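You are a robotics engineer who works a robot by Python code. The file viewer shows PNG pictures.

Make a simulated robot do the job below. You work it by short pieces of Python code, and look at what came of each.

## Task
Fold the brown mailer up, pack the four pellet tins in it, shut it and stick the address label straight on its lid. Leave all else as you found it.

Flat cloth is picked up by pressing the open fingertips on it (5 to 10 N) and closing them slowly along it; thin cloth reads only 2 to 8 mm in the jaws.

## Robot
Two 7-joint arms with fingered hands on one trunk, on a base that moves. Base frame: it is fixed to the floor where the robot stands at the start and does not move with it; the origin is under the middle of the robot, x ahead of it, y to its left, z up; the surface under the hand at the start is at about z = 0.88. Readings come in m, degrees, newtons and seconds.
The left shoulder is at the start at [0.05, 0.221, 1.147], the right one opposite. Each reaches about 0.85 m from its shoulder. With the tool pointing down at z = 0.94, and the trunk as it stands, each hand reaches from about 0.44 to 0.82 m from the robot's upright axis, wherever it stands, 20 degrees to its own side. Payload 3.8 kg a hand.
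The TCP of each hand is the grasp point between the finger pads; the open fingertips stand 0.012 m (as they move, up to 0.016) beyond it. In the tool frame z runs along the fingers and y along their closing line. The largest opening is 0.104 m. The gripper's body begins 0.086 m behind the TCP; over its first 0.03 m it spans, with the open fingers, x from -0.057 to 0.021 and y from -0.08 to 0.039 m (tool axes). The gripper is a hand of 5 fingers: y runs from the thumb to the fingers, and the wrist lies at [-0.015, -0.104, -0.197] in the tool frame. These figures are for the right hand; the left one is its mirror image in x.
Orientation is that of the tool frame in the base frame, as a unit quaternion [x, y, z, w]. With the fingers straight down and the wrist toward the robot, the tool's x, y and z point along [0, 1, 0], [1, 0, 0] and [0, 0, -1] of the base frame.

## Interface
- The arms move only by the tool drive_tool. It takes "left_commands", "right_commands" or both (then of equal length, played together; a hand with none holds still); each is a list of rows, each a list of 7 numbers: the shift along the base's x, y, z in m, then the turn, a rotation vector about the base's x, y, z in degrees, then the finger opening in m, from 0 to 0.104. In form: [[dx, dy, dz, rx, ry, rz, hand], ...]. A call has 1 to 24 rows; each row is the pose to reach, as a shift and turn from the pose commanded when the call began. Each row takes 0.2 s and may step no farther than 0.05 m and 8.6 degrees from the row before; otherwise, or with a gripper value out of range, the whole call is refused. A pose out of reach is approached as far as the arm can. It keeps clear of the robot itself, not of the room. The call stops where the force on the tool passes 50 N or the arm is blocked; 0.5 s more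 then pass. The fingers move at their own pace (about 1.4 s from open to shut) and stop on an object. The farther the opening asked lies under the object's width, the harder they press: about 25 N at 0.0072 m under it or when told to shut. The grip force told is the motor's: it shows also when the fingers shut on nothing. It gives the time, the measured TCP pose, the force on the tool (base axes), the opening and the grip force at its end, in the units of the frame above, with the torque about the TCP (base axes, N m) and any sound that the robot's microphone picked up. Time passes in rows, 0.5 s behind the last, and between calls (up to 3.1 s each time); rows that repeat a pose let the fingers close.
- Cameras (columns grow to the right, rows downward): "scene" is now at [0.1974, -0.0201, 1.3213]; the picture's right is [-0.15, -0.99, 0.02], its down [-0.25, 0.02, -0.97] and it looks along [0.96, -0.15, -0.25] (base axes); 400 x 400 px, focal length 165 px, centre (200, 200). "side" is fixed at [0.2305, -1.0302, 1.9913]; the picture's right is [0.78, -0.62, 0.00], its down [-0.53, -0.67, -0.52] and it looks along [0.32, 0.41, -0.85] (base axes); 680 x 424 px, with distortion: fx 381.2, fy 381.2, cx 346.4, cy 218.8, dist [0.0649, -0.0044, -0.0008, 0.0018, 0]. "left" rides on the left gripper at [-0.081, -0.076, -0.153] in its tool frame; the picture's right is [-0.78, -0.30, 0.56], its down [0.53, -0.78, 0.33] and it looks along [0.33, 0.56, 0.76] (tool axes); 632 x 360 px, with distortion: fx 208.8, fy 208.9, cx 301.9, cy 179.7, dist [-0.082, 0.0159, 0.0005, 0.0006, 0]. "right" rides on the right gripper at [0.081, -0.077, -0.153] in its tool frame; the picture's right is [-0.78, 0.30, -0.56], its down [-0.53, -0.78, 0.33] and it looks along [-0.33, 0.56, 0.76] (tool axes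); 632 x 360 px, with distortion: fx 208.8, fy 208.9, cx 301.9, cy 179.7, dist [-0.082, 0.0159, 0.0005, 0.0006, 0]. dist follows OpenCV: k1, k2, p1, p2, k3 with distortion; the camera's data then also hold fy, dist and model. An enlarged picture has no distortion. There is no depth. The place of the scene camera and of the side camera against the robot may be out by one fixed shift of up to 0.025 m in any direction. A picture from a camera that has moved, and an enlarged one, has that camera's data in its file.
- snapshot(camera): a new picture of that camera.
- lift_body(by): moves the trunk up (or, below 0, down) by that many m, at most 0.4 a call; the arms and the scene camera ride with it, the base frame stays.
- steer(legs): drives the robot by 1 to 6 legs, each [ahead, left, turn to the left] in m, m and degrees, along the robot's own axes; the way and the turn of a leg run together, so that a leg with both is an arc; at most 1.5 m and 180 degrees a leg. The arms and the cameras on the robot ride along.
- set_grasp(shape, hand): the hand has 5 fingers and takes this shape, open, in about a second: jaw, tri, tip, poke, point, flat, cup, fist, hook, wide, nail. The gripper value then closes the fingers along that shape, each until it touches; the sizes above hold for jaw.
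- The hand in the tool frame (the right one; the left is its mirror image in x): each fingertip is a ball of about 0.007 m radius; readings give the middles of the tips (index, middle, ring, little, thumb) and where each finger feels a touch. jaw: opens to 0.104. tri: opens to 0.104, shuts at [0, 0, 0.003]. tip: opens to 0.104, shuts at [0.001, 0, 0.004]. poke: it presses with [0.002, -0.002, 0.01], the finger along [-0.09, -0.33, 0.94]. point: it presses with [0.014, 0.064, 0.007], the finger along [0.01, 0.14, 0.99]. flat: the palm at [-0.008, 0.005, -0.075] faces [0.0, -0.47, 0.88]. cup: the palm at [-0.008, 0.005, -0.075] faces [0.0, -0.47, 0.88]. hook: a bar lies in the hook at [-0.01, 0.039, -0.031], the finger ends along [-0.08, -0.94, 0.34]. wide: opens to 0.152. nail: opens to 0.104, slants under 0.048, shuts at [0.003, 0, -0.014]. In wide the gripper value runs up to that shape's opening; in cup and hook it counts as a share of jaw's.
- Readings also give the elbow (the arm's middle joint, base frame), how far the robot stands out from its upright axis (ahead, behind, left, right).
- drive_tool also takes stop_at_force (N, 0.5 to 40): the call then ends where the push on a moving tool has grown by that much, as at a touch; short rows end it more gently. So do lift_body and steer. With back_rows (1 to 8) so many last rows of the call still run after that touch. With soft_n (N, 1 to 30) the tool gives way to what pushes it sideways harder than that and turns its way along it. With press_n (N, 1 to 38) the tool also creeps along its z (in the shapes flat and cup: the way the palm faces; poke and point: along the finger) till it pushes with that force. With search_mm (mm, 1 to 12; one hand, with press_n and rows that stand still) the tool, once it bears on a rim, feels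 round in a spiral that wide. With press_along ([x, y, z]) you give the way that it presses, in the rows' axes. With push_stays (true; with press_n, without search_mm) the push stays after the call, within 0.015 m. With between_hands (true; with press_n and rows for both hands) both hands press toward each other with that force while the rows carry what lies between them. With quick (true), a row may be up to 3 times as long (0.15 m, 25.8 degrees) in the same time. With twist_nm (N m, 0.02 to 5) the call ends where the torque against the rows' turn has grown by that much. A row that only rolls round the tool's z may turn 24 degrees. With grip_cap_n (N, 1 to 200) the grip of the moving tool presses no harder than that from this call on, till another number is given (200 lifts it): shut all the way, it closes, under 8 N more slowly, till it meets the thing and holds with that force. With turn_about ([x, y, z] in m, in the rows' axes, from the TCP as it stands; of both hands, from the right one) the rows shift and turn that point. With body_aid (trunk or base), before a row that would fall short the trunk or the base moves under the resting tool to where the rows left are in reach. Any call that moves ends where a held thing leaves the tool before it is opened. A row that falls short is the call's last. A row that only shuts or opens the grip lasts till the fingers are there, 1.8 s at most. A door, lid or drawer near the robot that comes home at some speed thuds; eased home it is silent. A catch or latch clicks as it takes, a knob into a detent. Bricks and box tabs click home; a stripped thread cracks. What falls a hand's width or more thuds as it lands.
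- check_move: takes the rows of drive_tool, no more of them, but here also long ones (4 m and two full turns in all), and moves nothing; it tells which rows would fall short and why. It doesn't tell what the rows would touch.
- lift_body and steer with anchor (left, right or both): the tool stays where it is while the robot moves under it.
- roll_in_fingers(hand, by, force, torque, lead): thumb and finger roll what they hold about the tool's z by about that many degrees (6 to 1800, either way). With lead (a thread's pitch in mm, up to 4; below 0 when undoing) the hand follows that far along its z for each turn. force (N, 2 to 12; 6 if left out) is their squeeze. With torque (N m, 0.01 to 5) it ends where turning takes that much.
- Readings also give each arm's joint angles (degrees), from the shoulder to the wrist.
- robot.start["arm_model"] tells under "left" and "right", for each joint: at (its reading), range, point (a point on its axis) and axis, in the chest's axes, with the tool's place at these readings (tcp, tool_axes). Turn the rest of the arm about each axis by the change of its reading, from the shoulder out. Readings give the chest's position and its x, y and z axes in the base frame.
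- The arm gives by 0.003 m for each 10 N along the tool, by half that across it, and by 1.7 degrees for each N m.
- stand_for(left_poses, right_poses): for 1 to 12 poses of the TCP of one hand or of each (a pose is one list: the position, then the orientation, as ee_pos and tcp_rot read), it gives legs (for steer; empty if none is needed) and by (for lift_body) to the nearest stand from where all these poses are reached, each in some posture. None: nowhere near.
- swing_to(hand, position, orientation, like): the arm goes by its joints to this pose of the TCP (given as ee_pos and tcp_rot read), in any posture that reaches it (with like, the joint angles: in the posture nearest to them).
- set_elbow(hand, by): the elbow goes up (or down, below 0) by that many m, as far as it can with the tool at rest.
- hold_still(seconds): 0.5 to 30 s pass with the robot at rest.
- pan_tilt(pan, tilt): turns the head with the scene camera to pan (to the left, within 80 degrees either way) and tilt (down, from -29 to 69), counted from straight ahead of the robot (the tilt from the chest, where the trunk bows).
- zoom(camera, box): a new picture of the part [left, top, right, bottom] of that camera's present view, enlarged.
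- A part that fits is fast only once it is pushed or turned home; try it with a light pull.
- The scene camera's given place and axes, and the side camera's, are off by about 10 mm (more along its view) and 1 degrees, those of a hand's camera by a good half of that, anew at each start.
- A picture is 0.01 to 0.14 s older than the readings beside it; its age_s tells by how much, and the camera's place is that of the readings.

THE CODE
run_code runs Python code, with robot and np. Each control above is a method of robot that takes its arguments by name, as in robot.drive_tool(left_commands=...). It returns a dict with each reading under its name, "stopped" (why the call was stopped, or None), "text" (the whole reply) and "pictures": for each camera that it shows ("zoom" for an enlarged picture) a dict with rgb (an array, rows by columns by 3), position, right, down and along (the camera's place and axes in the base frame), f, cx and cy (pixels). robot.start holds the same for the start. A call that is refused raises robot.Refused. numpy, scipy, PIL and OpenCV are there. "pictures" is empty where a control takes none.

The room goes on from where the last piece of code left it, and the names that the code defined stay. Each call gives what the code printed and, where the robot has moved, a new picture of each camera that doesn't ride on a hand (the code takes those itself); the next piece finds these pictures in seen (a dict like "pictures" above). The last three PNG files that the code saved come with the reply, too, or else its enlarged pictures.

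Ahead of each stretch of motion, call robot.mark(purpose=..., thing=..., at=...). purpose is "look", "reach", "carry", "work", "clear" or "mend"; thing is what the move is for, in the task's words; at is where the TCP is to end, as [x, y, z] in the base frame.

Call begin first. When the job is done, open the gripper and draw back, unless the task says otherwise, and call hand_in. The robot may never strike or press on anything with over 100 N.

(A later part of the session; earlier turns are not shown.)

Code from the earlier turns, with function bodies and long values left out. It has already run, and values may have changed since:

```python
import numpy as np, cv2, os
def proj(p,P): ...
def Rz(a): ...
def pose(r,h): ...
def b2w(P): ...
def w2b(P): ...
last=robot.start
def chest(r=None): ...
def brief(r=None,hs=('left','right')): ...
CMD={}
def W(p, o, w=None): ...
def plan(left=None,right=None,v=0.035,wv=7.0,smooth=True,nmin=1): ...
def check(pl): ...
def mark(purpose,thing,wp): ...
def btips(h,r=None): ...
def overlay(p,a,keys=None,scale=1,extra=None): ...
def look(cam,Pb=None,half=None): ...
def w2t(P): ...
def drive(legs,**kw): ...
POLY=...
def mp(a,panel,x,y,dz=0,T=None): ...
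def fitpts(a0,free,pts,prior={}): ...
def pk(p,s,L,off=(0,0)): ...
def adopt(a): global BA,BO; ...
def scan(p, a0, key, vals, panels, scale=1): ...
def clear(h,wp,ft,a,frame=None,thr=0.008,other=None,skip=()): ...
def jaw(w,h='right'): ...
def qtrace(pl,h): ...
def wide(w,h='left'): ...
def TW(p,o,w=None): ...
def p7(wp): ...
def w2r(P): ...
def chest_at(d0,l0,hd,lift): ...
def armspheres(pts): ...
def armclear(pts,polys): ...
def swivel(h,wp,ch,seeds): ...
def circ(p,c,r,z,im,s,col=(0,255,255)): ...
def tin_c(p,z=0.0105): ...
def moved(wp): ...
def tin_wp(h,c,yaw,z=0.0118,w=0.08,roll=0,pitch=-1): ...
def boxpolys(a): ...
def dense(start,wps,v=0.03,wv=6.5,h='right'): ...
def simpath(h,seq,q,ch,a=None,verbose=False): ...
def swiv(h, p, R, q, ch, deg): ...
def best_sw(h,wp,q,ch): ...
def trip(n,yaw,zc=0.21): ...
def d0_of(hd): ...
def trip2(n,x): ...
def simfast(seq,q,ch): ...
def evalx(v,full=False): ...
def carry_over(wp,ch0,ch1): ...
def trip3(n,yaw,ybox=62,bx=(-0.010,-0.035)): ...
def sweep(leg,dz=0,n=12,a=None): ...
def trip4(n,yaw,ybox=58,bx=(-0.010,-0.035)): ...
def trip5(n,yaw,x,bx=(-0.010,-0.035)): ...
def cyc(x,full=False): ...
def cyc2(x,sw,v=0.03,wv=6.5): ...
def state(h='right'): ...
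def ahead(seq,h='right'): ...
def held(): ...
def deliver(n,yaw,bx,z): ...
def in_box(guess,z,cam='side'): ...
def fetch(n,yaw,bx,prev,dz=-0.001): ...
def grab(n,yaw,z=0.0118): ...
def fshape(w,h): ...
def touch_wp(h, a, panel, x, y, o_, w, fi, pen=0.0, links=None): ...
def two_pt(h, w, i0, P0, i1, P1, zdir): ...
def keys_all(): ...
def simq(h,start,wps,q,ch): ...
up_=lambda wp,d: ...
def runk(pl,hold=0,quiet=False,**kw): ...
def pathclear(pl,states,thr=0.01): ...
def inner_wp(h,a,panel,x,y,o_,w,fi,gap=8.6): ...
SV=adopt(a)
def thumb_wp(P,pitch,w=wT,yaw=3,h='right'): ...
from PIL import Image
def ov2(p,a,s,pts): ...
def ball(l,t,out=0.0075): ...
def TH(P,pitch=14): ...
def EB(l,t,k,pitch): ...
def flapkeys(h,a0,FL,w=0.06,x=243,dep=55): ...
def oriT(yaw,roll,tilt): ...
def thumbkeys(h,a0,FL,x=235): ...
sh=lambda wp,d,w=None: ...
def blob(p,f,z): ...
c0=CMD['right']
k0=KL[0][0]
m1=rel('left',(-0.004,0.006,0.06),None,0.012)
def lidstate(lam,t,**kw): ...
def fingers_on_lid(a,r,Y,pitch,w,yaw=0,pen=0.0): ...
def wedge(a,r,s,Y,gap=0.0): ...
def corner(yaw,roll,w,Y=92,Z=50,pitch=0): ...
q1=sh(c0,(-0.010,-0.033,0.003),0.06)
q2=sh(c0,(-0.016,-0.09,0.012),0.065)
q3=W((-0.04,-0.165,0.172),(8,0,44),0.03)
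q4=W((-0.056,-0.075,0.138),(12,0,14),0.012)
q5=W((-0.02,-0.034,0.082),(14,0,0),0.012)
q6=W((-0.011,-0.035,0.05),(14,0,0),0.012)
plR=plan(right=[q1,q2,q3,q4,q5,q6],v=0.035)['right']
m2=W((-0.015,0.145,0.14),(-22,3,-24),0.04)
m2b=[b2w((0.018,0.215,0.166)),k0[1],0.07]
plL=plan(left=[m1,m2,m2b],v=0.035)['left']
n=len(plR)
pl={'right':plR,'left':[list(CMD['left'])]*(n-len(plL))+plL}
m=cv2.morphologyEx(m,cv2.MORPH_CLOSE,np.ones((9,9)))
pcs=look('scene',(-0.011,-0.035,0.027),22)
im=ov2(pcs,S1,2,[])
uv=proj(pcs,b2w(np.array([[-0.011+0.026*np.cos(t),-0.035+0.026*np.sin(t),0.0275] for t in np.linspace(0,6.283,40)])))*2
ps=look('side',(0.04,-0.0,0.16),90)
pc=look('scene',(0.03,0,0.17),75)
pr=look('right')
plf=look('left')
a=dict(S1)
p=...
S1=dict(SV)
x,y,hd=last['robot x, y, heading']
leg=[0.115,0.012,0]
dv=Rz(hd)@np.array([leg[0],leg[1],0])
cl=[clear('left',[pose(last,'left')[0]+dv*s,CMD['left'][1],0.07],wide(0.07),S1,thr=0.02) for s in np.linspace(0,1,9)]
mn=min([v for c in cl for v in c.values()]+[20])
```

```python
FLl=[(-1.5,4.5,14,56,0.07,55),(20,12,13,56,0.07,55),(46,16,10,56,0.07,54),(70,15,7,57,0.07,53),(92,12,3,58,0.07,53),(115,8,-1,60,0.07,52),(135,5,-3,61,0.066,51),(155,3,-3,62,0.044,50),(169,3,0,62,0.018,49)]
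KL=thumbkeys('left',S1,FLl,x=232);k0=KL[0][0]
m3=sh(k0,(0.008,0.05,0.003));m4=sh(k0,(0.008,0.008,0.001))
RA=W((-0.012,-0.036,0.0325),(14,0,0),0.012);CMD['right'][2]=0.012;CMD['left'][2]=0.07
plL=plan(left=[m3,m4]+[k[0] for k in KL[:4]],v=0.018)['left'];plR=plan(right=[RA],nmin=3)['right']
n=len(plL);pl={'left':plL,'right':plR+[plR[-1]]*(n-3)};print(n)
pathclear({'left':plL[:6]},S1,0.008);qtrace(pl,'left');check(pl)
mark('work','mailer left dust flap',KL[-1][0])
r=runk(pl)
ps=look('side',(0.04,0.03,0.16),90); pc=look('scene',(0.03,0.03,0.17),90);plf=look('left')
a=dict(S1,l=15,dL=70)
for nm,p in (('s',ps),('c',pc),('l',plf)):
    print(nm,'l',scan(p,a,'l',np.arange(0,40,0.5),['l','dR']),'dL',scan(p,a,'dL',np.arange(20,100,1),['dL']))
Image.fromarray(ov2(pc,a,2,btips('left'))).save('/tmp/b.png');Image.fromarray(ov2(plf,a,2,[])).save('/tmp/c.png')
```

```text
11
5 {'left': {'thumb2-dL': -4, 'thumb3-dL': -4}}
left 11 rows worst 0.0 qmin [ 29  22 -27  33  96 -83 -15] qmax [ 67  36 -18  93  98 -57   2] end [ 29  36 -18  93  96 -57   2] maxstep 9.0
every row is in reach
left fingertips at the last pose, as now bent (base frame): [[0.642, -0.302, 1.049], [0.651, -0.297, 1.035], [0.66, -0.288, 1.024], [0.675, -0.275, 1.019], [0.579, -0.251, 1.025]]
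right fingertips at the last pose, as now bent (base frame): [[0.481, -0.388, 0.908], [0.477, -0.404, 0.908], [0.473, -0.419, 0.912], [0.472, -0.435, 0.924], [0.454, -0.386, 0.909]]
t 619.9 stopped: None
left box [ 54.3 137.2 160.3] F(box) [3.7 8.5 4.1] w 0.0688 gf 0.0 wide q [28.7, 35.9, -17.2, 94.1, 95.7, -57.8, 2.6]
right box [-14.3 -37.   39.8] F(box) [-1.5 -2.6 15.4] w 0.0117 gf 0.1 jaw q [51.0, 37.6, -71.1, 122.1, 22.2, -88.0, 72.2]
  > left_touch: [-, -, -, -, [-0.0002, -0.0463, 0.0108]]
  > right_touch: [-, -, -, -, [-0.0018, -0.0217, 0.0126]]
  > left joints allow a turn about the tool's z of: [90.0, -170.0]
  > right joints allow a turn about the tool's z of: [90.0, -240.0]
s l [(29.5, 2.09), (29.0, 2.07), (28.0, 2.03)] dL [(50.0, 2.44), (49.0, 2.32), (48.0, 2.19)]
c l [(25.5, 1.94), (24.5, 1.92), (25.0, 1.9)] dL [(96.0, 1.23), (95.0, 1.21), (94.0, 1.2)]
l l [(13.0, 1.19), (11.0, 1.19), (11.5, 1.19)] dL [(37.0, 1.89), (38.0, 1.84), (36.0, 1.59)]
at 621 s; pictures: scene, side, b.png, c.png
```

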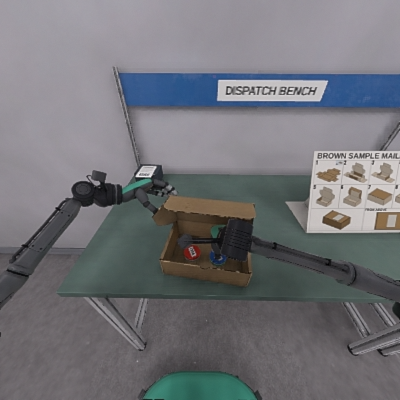

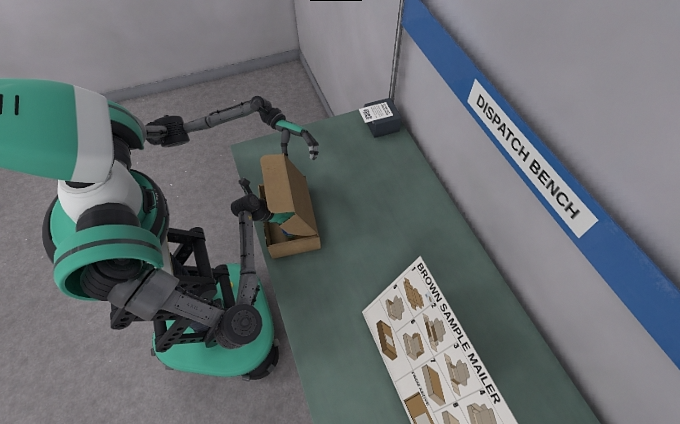

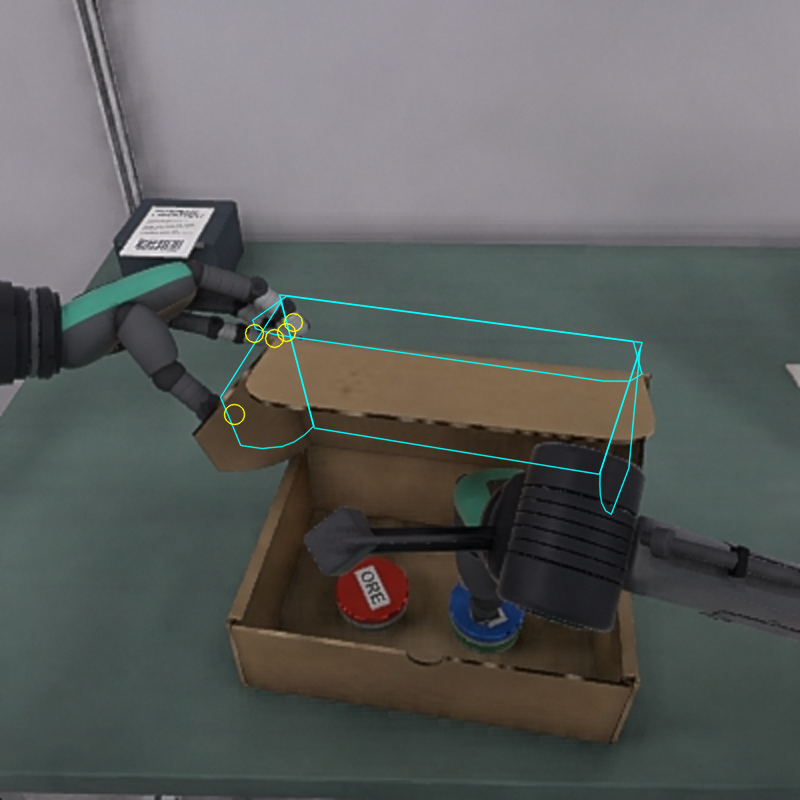

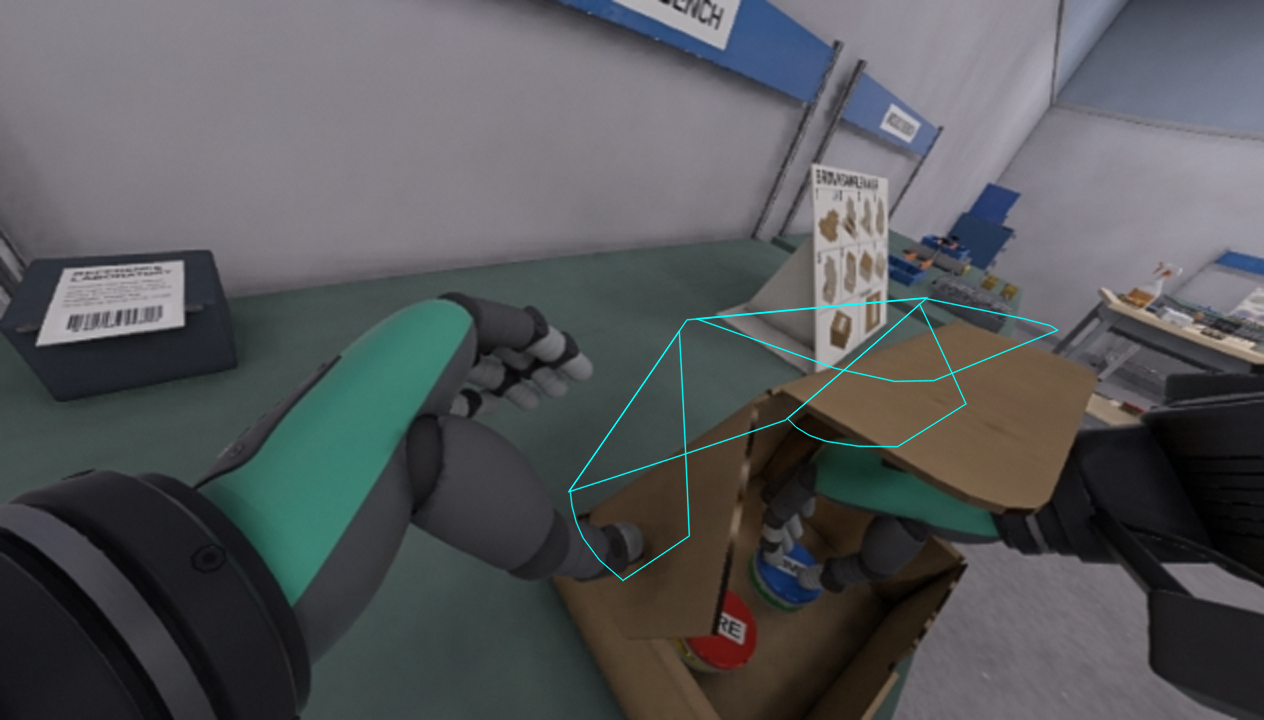

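```python
def flapkeys(h,a0,FL,x=243):
    sg=-1 if h=='right' else 1;k='dR' if h=='right' else 'dL';out=[]
    for d,l,y_,r_,w,dep in FL:
        a=dict(a0,l=l,**{k:d});wp,g,lk=touch_wp(h,a,k,x,sg*(111+dep),oriT(-sg*y_,-sg*r_,0),w,0,links=('index','middle','ring'))
        out.append((wp,a,g,lk))
    return out
S2=dict(SV,l=15,dL=25)
FLl=[(25,15,6,55,0.07,54),(45,15,4,55,0.07,54),(62,12,2,55,0.065,54),(78,7,-1,56,0.06,54),(95,5,-5,56,0.055,54),(115,3,-10,57,0.05,54),(135,0,-16,58,0.045,54),(152,-3,-22,60,0.04,54),(168,-6,-28,62,0.04,54)]
KL=flapkeys('left',S2,FLl);RAm=[pose(last,'right')[0],CMD['right'][1],0.012]
for wp,a,g,lk in KL:
    print(round(a['dL']),np.round(w2b(wp[0])*1000),round(g*1000,1),lk,clear('left',wp,wide(wp[2]),a,thr=0.012,other=('right',RAm,jaw(0.012))))
k0=KL[0][0];n1=sh(CMD['left'],(0.012,0.045,0.004),0.07);n2=sh(k0,(0.026,0.032,0.006));n3=sh(k0,(0.012,0.010,0.003))
pl=plan(left=[n1,n2,n3],v=0.022);print(len(pl['left']),[np.round(w2b(s[0]+s[1]@wide(0.07)[4])*1000).astype(int).tolist() for s in pl['left']],np.round(mp(S2,'dL',250,178)*1000))
pathclear(pl,S2,0.008)
o,qs=simpath('left',pl['left']+dense(n3,[k[0] for k in KL],h='left'),np.array(last['left_joint angles']),chest());print(o[:,0].max(),np.round(qs.min(0)),np.round(qs.max(0)))
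```

```text
25 [  5. 176. 159.] 8.5 index3 {'ring3-dL': 9, 'middle3-dL': 2, 'index2-dL': 11, 'index3-dL': 0}
45 [-13. 166. 155.] 8.5 index3 {'middle3-dL': 5, 'index3-dL': 0}
62 [-18. 153. 156.] 8.5 index3 {'middle3-dL': 7, 'index3-dL': 0}
78 [-16. 138. 160.] 8.5 index3 {'middle3-dL': 9, 'index3-dL': 0}
95 [-14. 119. 162.] 8.5 index3 {'middle3-dL': 9, 'index2-dL': 11, 'index3-dL': 0}
115 [ -7.  98. 164.] 8.5 index3 {'middle3-dL': 9, 'index2-dL': 9, 'index3-dL': 0}
135 [  9.  78. 166.] 8.5 index3 {'middle2-dL': 10, 'middle3-dL': 7, 'index2-dL': 6, 'index3-dL': 0}
152 [ 28.  64. 167.] 8.5 index3 {'middle2-dL': 5, 'middle3-dL': 5, 'index2-dL': 4, 'index3-dL': 0}
168 [ 47.  53. 167.] 8.5 index3 {'middle1-l': 11, 'middle3-l': 7, 'index2-l': 10, 'middle2-l': 7, 'index3-l': 10, 'ring2-dL': 9, 'middle1-dL': 10, 'ring3-dL': 8, 'middle3-dL': 1, 'index2-dL': 2, 'middle2-dL': 1, 'index3-dL': 0}
6 [[29, 162, 146], [31, 180, 147], [19, 196, 153], [-1, 210, 160], [-16, 208, 164], [-26, 189, 161]] [ 31. 174. 166.]
0 {'left': {'thumb2-dL': 7, 'thumb3-dL': 3}}
1 {'left': {'thumb3-dL': -2}}
0.0001668371920249911 [ 15.  31. -25.  84.  29. -68.  -3.] [ 33.  50. -13. 124. 100. -46.  81.]
at 621 s; pictures: none, as the robot has not moved
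```

```python
n1=sh(CMD['left'],(0.010,0.056,0.004),0.07)
pl=plan(left=[n1,n2,n3],v=0.024);pathclear(pl,S2,0.006)
mark('mend','mailer left dust flap',n3)
r=runk(pl)
ps=look('side',(0.02,0.03,0.14),90); pc=look('scene',(0.03,0.03,0.14),100);plf=look('left');pr=look('right')
a=dict(S2)
for nm,p in (('s',ps),('c',pc),('l',plf)):
    print(nm,'l',scan(p,a,'l',np.arange(0,40,0.5),['l','dR']),'dL',scan(p,a,'dL',np.arange(5,60,1),['dL']))
Image.fromarray(overlay(ps,a,None,1.8)).save('/tmp/a.png');Image.fromarray(overlay(pc,a,None,2.2)).save('/tmp/b.png');Image.fromarray(overlay(plf,a,None,2)).save('/tmp/c.png')
print(last['right_wrist_force'])
```

```text
0 {'left': {'thumb3-dL': 2}}
1 {'left': {'thumb3-dL': 3}}
t 623.1 stopped: None
left box [ 15.6 187.1 165. ] F(box) [ 0.  -0.4 -0.3] w 0.0696 gf 0.1 wide q [28.1, 45.2, -14.6, 96.4, 98.1, -66.7, 14.8]
  > right_touch: [[0.01, 0.0136, 0.012], -, -, -, [0.0033, -0.0181, 0.0119]]
  > left joints allow a turn about the tool's z of: [90.0, -150.0]
s l [(19.5, 1.71), (21.0, 1.66), (20.0, 1.64)] dL [(38.0, 1.55), (45.0, 1.54), (39.0, 1.53)]
c l [(17.5, 1.77), (17.0, 1.72), (28.0, 1.7)] dL [(56.0, 1.84), (57.0, 1.8), (58.0, 1.75)]
l l [(16.0, 1.22), (16.5, 1.21), (17.0, 1.21)] dL [(46.0, 2.21), (47.0, 2.19), (43.0, 1.94)]
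[1.9, 1.9, 12.2]
at 623 s; pictures: scene, side, a.png, b.png, c.png
```

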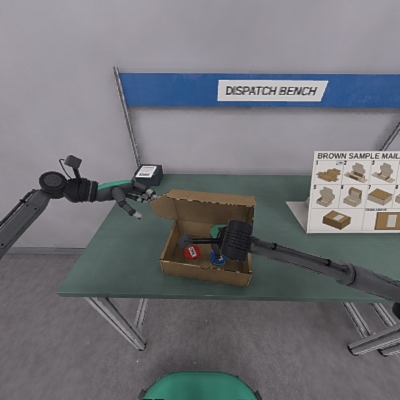

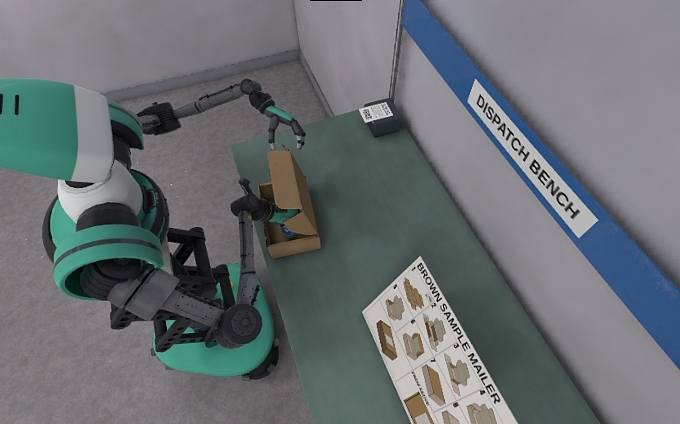

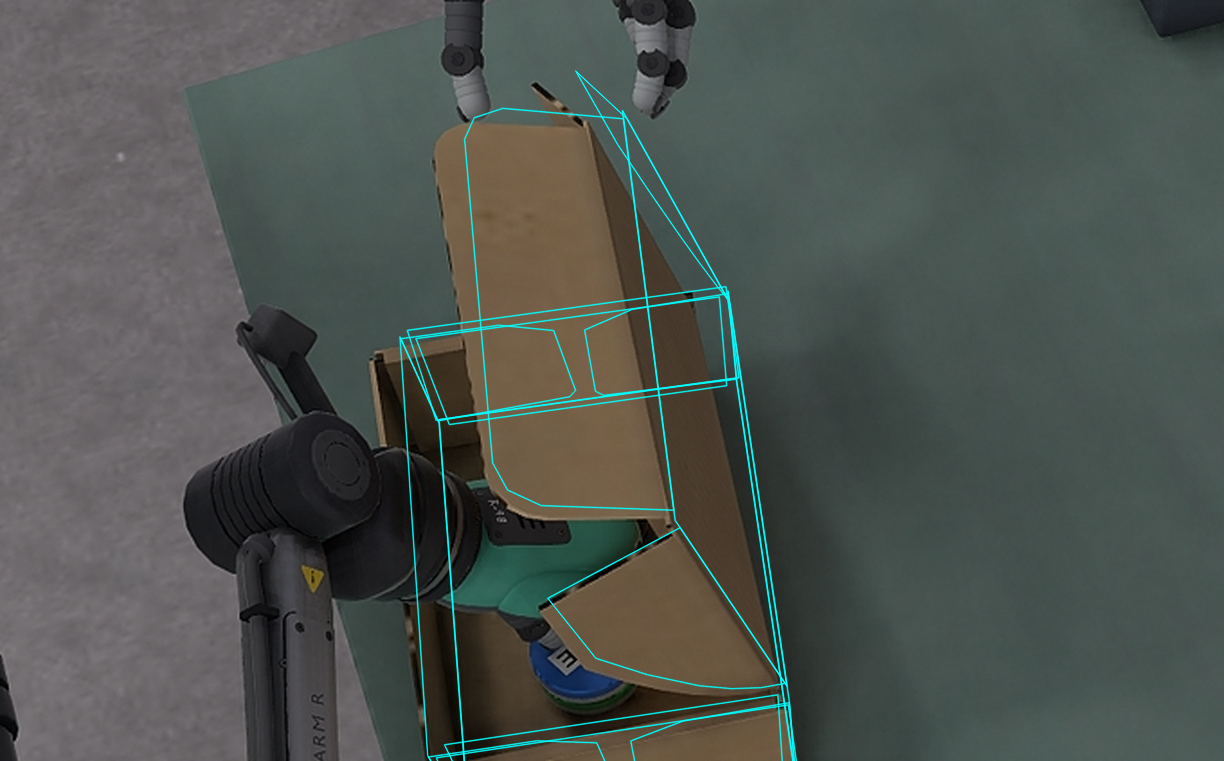

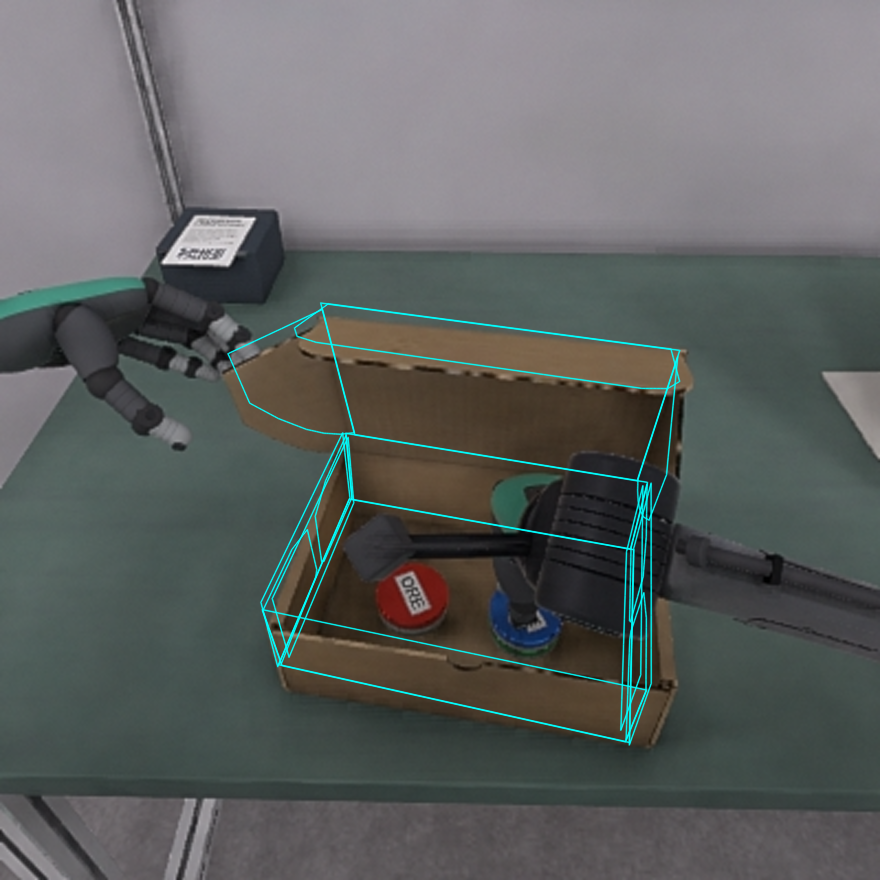

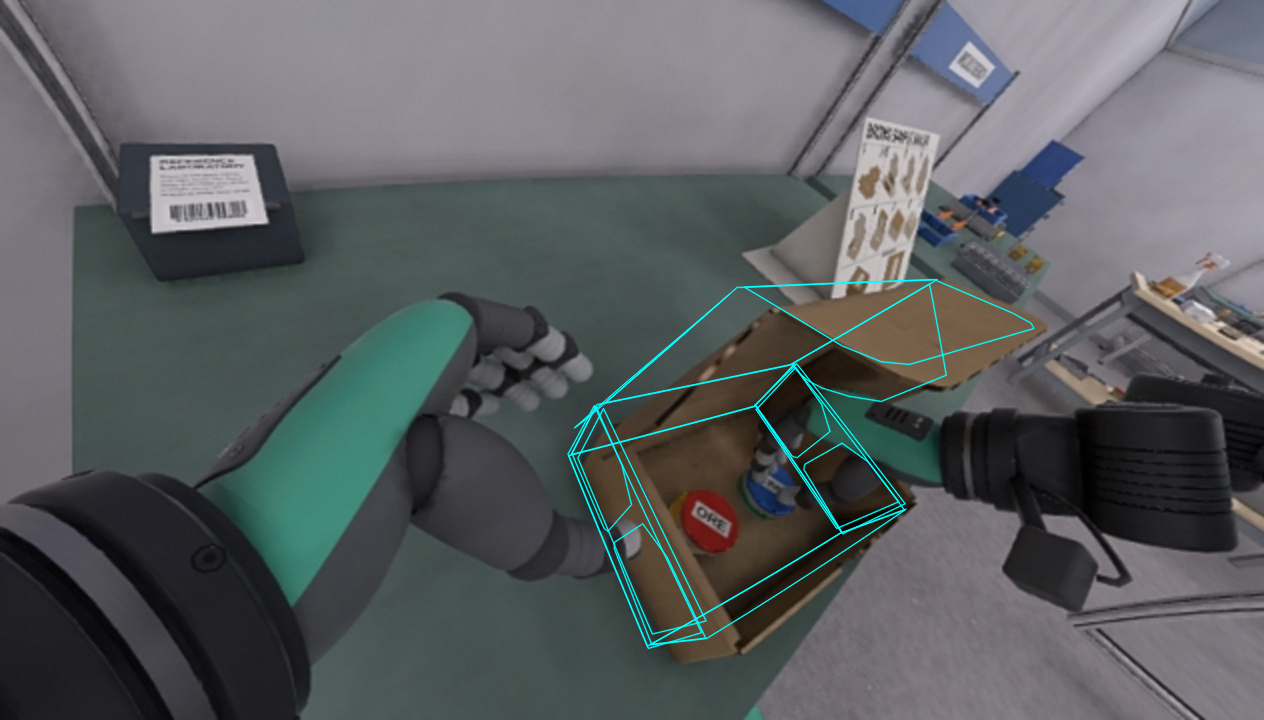

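```python
print(POLY['oL'],POLY['base'])
pts=pk(ps,1.8,[(371,358,'f',-154.5,118.5),(668,519,'t',308,-106),(585,126,'t',308,106),(540,609,'dR',278,-178),(534,86,'dL',278,178),(690,293,'oL',POLY['oL'][0][0]*0+78,198.5)])
pts+=pk(pc,2.2,[(287,692,'base',-78,121),(651,748,'base',-78,-121),(278,632,'f',-154.5,118.5),(668,689,'f',-154.5,-118.5),(221,373,'dL',278,178),(684,352,'l',308,-111)])
pts+=pk(plf,2,[(742,653,'f',-154.5,118.5),(914,503,'f',-154.5,-118.5),(680,661,'base',-78,121),(772,309,'l',308,111)])
a=fitpts(dict(S2,x=-8,y=-5,yaw=4),['x','y','yaw','l','dL','dR'],pts)
for nm,p in (('s',ps),('c',pc),('l',plf)):
    print(nm,'t',scan(p,a,'t',np.arange(45,75,0.5),['t']))
Image.fromarray(overlay(ps,a,None,1.8)).save('/tmp/a.png');Image.fromarray(overlay(pc,a,None,2.2)).save('/tmp/b.png');Image.fromarray(overlay(plf,a,None,2)).save('/tmp/c.png')
```

```text
[(-79.5, 121), (-79.5, 198.5), (79.5, 198.5), (79.5, 121)] [(-78, -121), (78, -121), (78, 121), (-78, 121)]
{'x': -7.9, 'y': -7.7, 'yaw': 4.1, 'l': 15.8, 'dL': 23.2, 'dR': 93.8} err [3.  0.8 2.9 2.5 0.4 1.  0.9 1.7 4.1 2.4 0.8 2.  2.5 1.7 5.1 3.8]
s t [(53.0, 2.99), (54.5, 2.98), (53.5, 2.96)]
c t [(55.5, 2.93), (54.5, 2.91), (55.0, 2.91)]
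l t [(55.0, 2.14), (56.0, 2.13), (55.5, 2.12)]
at 623 s; pictures: a.png, b.png, c.png
```

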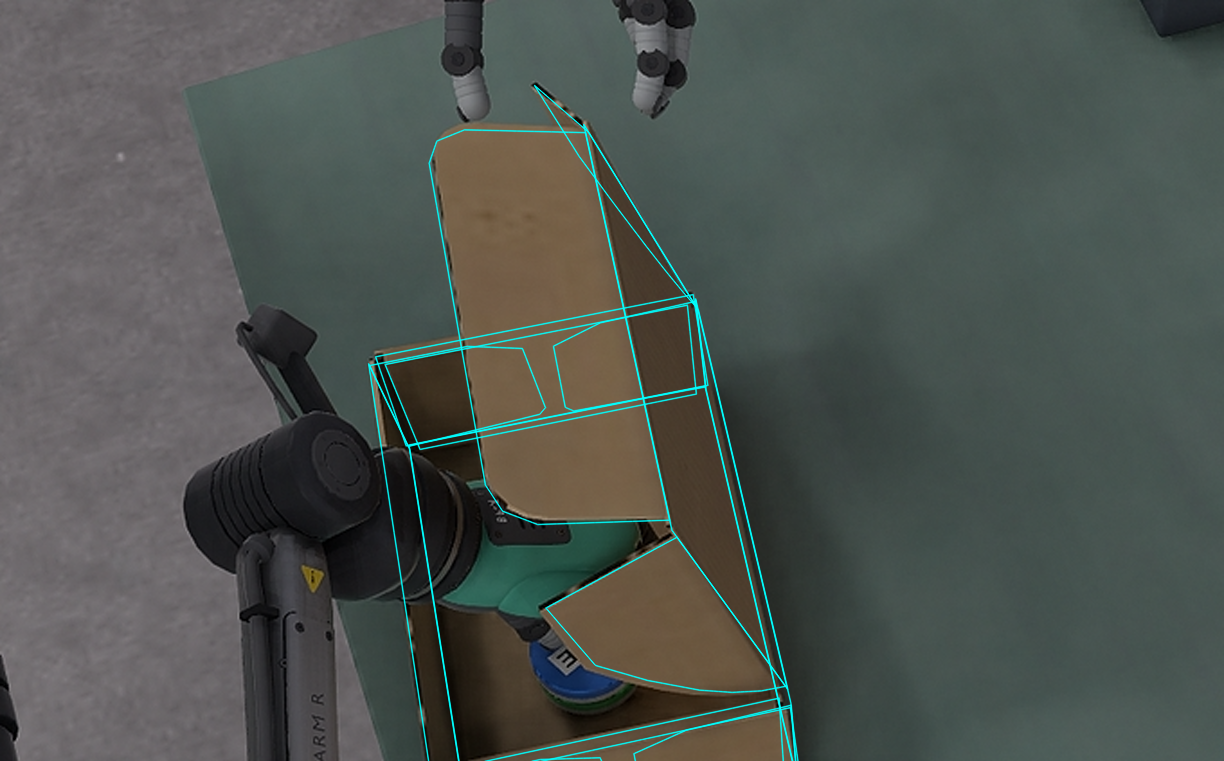

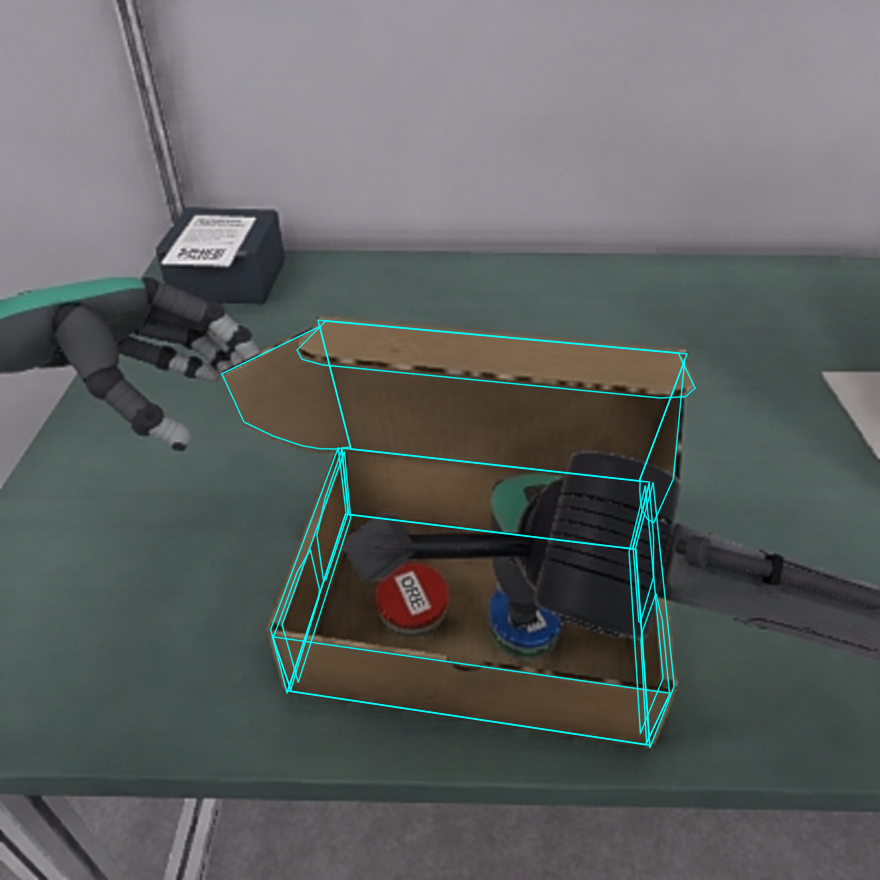

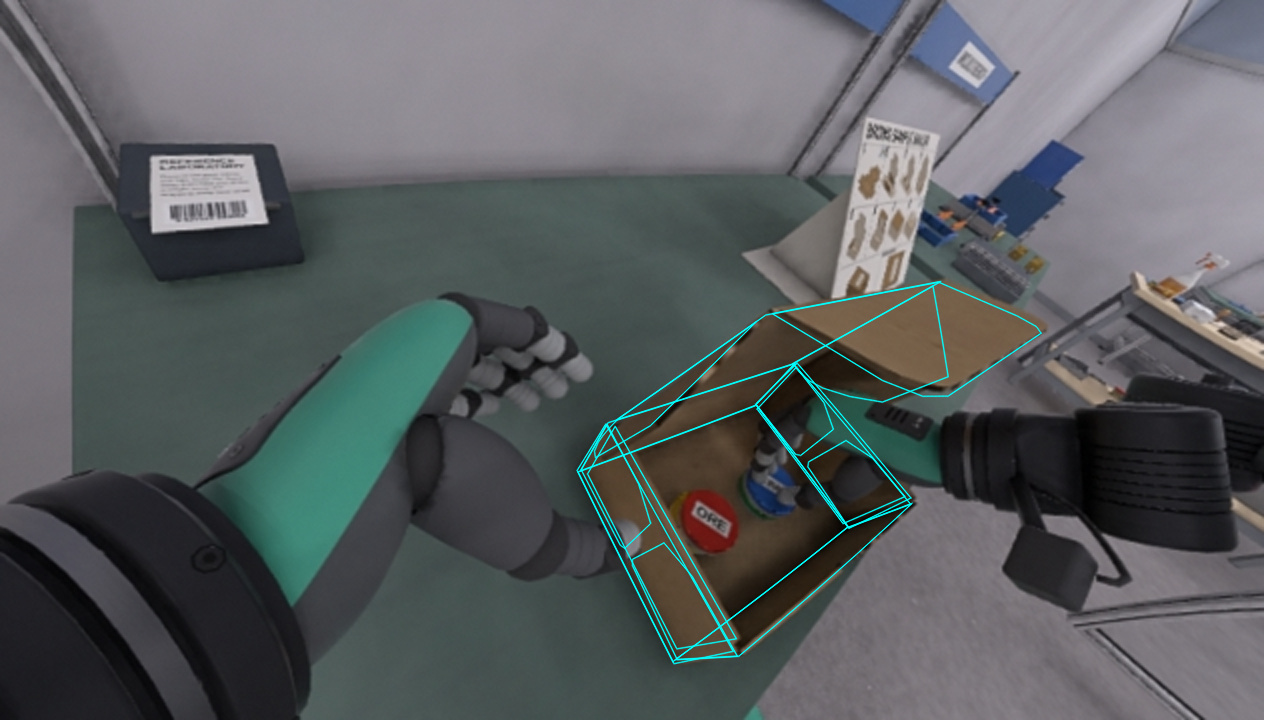

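```python
a['t']=55;a['dR']=91;SV=adopt(a);S2=dict(SV)
FLl=[(23,16,-2,55,0.07,54),(45,16,-9,55,0.07,54),(62,13,-15,55,0.066,54),(78,8,-20,56,0.062,54),(95,6,-22,56,0.058,54),(115,3,-23,57,0.05,54),(135,0,-25,58,0.044,54),(152,-3,-28,60,0.04,54),(168,-6,-33,62,0.04,54)]
KL=flapkeys('left',S2,FLl);RAm=[pose(last,'right')[0],CMD['right'][1],0.012]
for wp,a_,g,lk in KL:
    print(round(a_['dL']),np.round(w2b(wp[0])*1000),round(g*1000,1),lk,clear('left',wp,wide(wp[2]),a_,thr=0.012,other=('right',RAm,jaw(0.012))))
k0=KL[0][0];n3=sh(k0,(0.007,0.003,0.002))
pl=plan(left=[n3]+[k[0] for k in KL[:5]],v=0.016);print(len(pl['left']))
o,qs=simpath('left',pl['left']+dense(KL[4][0],[k[0] for k in KL[5:]],h='left'),np.array(last['left_joint angles']),chest());print(o[:,0].max(),np.round(qs.min(0)),np.round(qs.max(0)))
mark('work','mailer left dust flap',KL[-1][0])
r=runk(pl)
ps=look('side',(0.02,0.03,0.14),90); pc=look('scene',(0.03,0.03,0.14),100);plf=look('left')
a=dict(S2,l=6,dL=95)
for nm,p in (('s',ps),('c',pc),('l',plf)):
    print(nm,'l',scan(p,a,'l',np.arange(0,40,0.5),['l','dR']),'dL',scan(p,a,'dL',np.arange(40,120,1),['dL']))
Image.fromarray(overlay(pc,a,None,2.2)).save('/tmp/b.png');Image.fromarray(overlay(plf,a,None,2)).save('/tmp/c.png')
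```

```text
23 [  4. 171. 159.] 8.5 index3 {'ring3-dL': 7, 'middle3-dL': 0, 'index2-dL': 10, 'index3-dL': 0}
45 [-15. 157. 154.] 8.5 index3 {'ring3-dL': 11, 'middle3-dL': 3, 'index2-dL': 12, 'index3-dL': 0}
62 [-20. 141. 155.] 8.5 index3 {'middle3-dL': 5, 'index3-dL': 0}
78 [-18. 125. 159.] 8.5 index3 {'middle3-dL': 7, 'index3-dL': 0}
95 [-16. 109. 161.] 8.5 index3 {'middle3-dL': 9, 'index3-dL': 0}
115 [ -6.  90. 164.] 8.5 index3 {'middle3-dL': 9, 'index2-dL': 11, 'index3-dL': 0}
135 [ 10.  73. 166.] 8.5 index3 {'middle3-dL': 8, 'index2-dL': 8, 'index3-dL': 0}
152 [ 29.  61. 167.] 8.5 index3 {'middle2-dL': 7, 'middle3-dL': 6, 'index2-dL': 5, 'index3-dL': 0}
168 [ 48.  51. 167.] 8.5 index3 {'middle2-l': 9, 'middle3-l': 9, 'index2-l': 11, 'index3-l': 11, 'ring2-dL': 11, 'ring3-dL': 9, 'middle3-dL': 2, 'index2-dL': 3, 'middle2-dL': 2, 'index3-dL': 0}
8
7.75038596674371e-05 [ -1.  23. -26. 104.  11. -60.  22.] [ 22.  55.  -6. 137.  94. -42.  89.]
t 625.2 stopped: None
left box [-17.  106.9 163.9] F(box) [ 0.7  2.8 -0.2] w 0.0577 gf 0.0 wide q [1.0, 44.1, -11.7, 137.5, 38.0, -51.2, 77.7]
  > left_touch: [[-0.0084, 0.0392, 0.0119], -, -, -, -]
  > right_touch: [[0.0103, 0.0129, 0.0122], -, -, -, [0.0032, -0.0184, 0.0117]]
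  > left joints allow a turn about the tool's z of: [30.0, -110.0]
s l [(11.0, 2.81), (10.5, 2.79), (11.5, 2.35)] dL [(53.0, 3.23), (52.0, 3.14), (54.0, 3.0)]
c l [(10.0, 1.66), (10.5, 1.65), (9.5, 1.64)] dL [(96.0, 1.58), (97.0, 1.56), (98.0, 1.56)]
l l [(12.0, 2.06), (12.5, 2.04), (13.0, 2.01)] dL [(79.0, 1.68), (78.0, 1.62), (80.0, 1.58)]
at 626 s; pictures: scene, side, b.png, c.png
```

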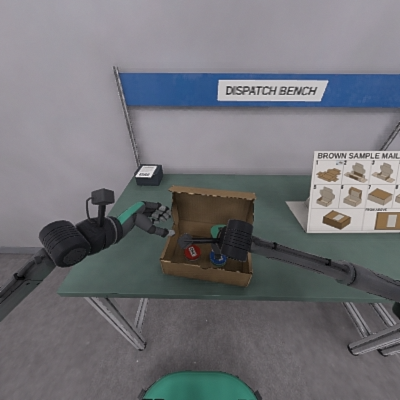

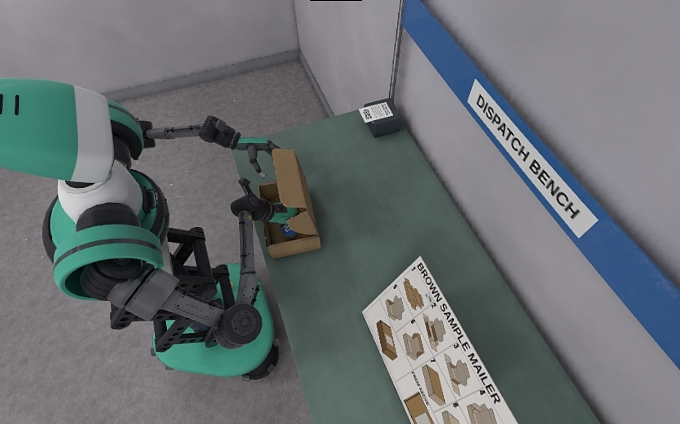

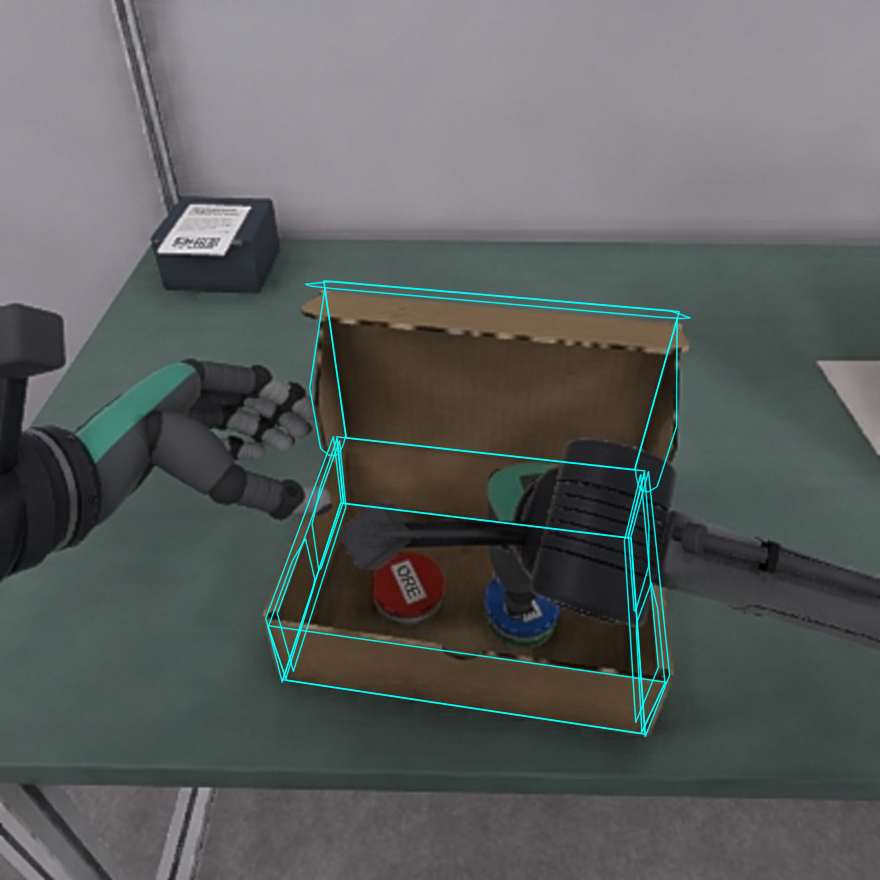

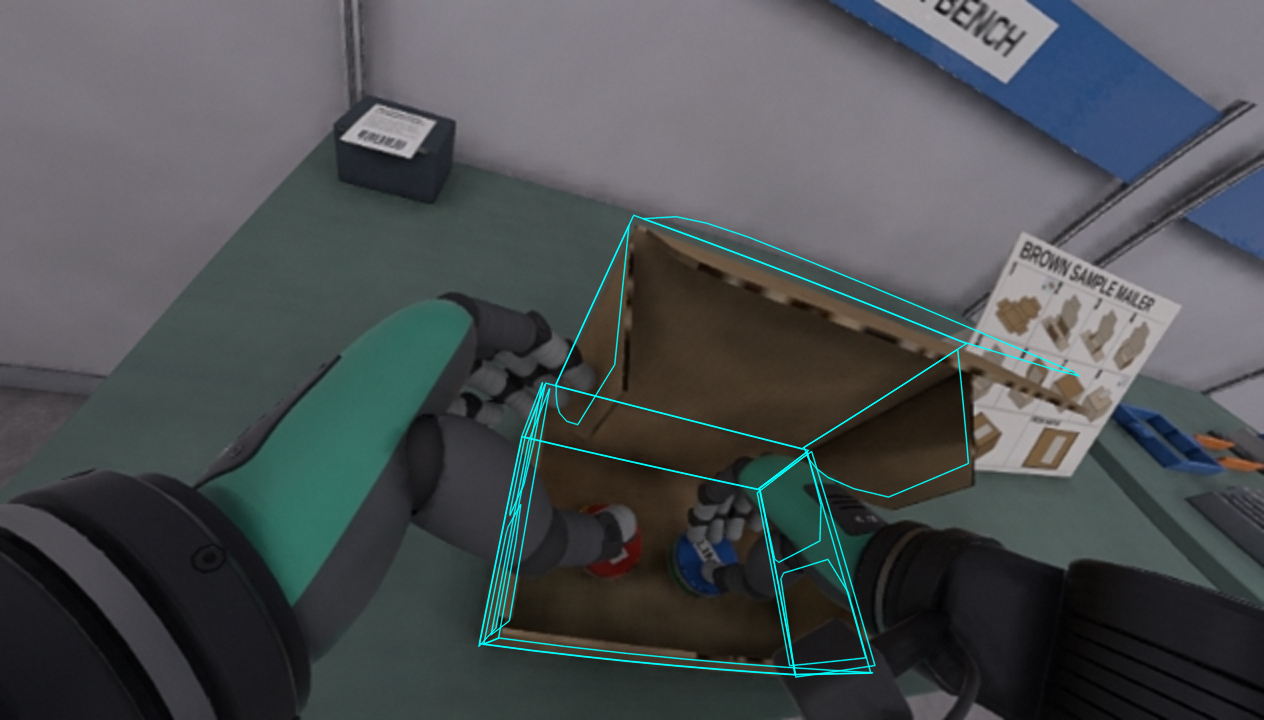

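```python
FLl=[(115,7,-22,57,0.052,51),(135,3,-24,58,0.046,50),(153,-2,-28,60,0.042,50),(169,-6,-33,62,0.04,50)]
KL=flapkeys('left',S2,FLl)
pl=plan(left=[k[0] for k in KL],v=0.016);qtrace(pl,'left')
r=runk(pl)
ps=look('side',(0.02,0.03,0.14),90); pc=look('scene',(0.03,0.03,0.14),100);plf=look('left');pr=look('right')
a=dict(S2,l=-4,dL=168)
for nm,p in (('s',ps),('c',pc),('l',plf),('r',pr)):
    print(nm,'l',scan(p,a,'l',np.arange(-20,10,0.5),['l','dR']),'dL',scan(p,a,'dL',np.arange(130,181,1),['dL']))
Image.fromarray(overlay(pc,a,None,2.2)).save('/tmp/b.png');Image.fromarray(overlay(plf,a,None,2)).save('/tmp/c.png');Image.fromarray(overlay(ps,a,None,1.6)).save('/tmp/a.png')
```

```text
left 6 rows worst 0.0 qmin [  3  23 -25 128  11 -56  78] qmax [ 11  41 -15 136  35 -52  88] end [ 11  23 -25 128  11 -56  88] maxstep 6.0
t 628.4 stopped: None
left box [ 47.1  56.1 169.5] F(box) [-0.6 -0.5  0.2] w 0.0403 gf 0.1 wide q [10.8, 23.0, -24.3, 129.0, 12.0, -57.1, 87.3]
  > left_touch: [[-0.0099, 0.0272, 0.0117], -, -, -, -]
  > right_touch: [-, -, -, -, [0.0036, -0.0168, 0.0122]]
  > left joints allow a turn about the tool's z of: [340.0, -100.0]
s l [(-5.0, 3.13), (-5.5, 2.96), (-4.5, 2.58)] dL [(132.0, 5.29), (131.0, 4.95), (134.0, 4.86)]
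c l [(-4.0, 1.14), (-3.5, 1.14), (-4.5, 1.12)] dL [(171.0, 1.63), (170.0, 1.62), (169.0, 1.62)]
l l [(-6.5, 1.71), (-6.0, 1.69), (-7.0, 1.66)] dL [(180.0, 1.98), (179.0, 1.89), (178.0, 1.81)]
r l [(-5.5, 1.86), (-6.0, 1.72), (-5.0, 1.58)] dL [(178.0, 2.57), (179.0, 2.57), (180.0, 2.5)]
at 632 s; pictures: scene, side, b.png, c.png, a.png
```

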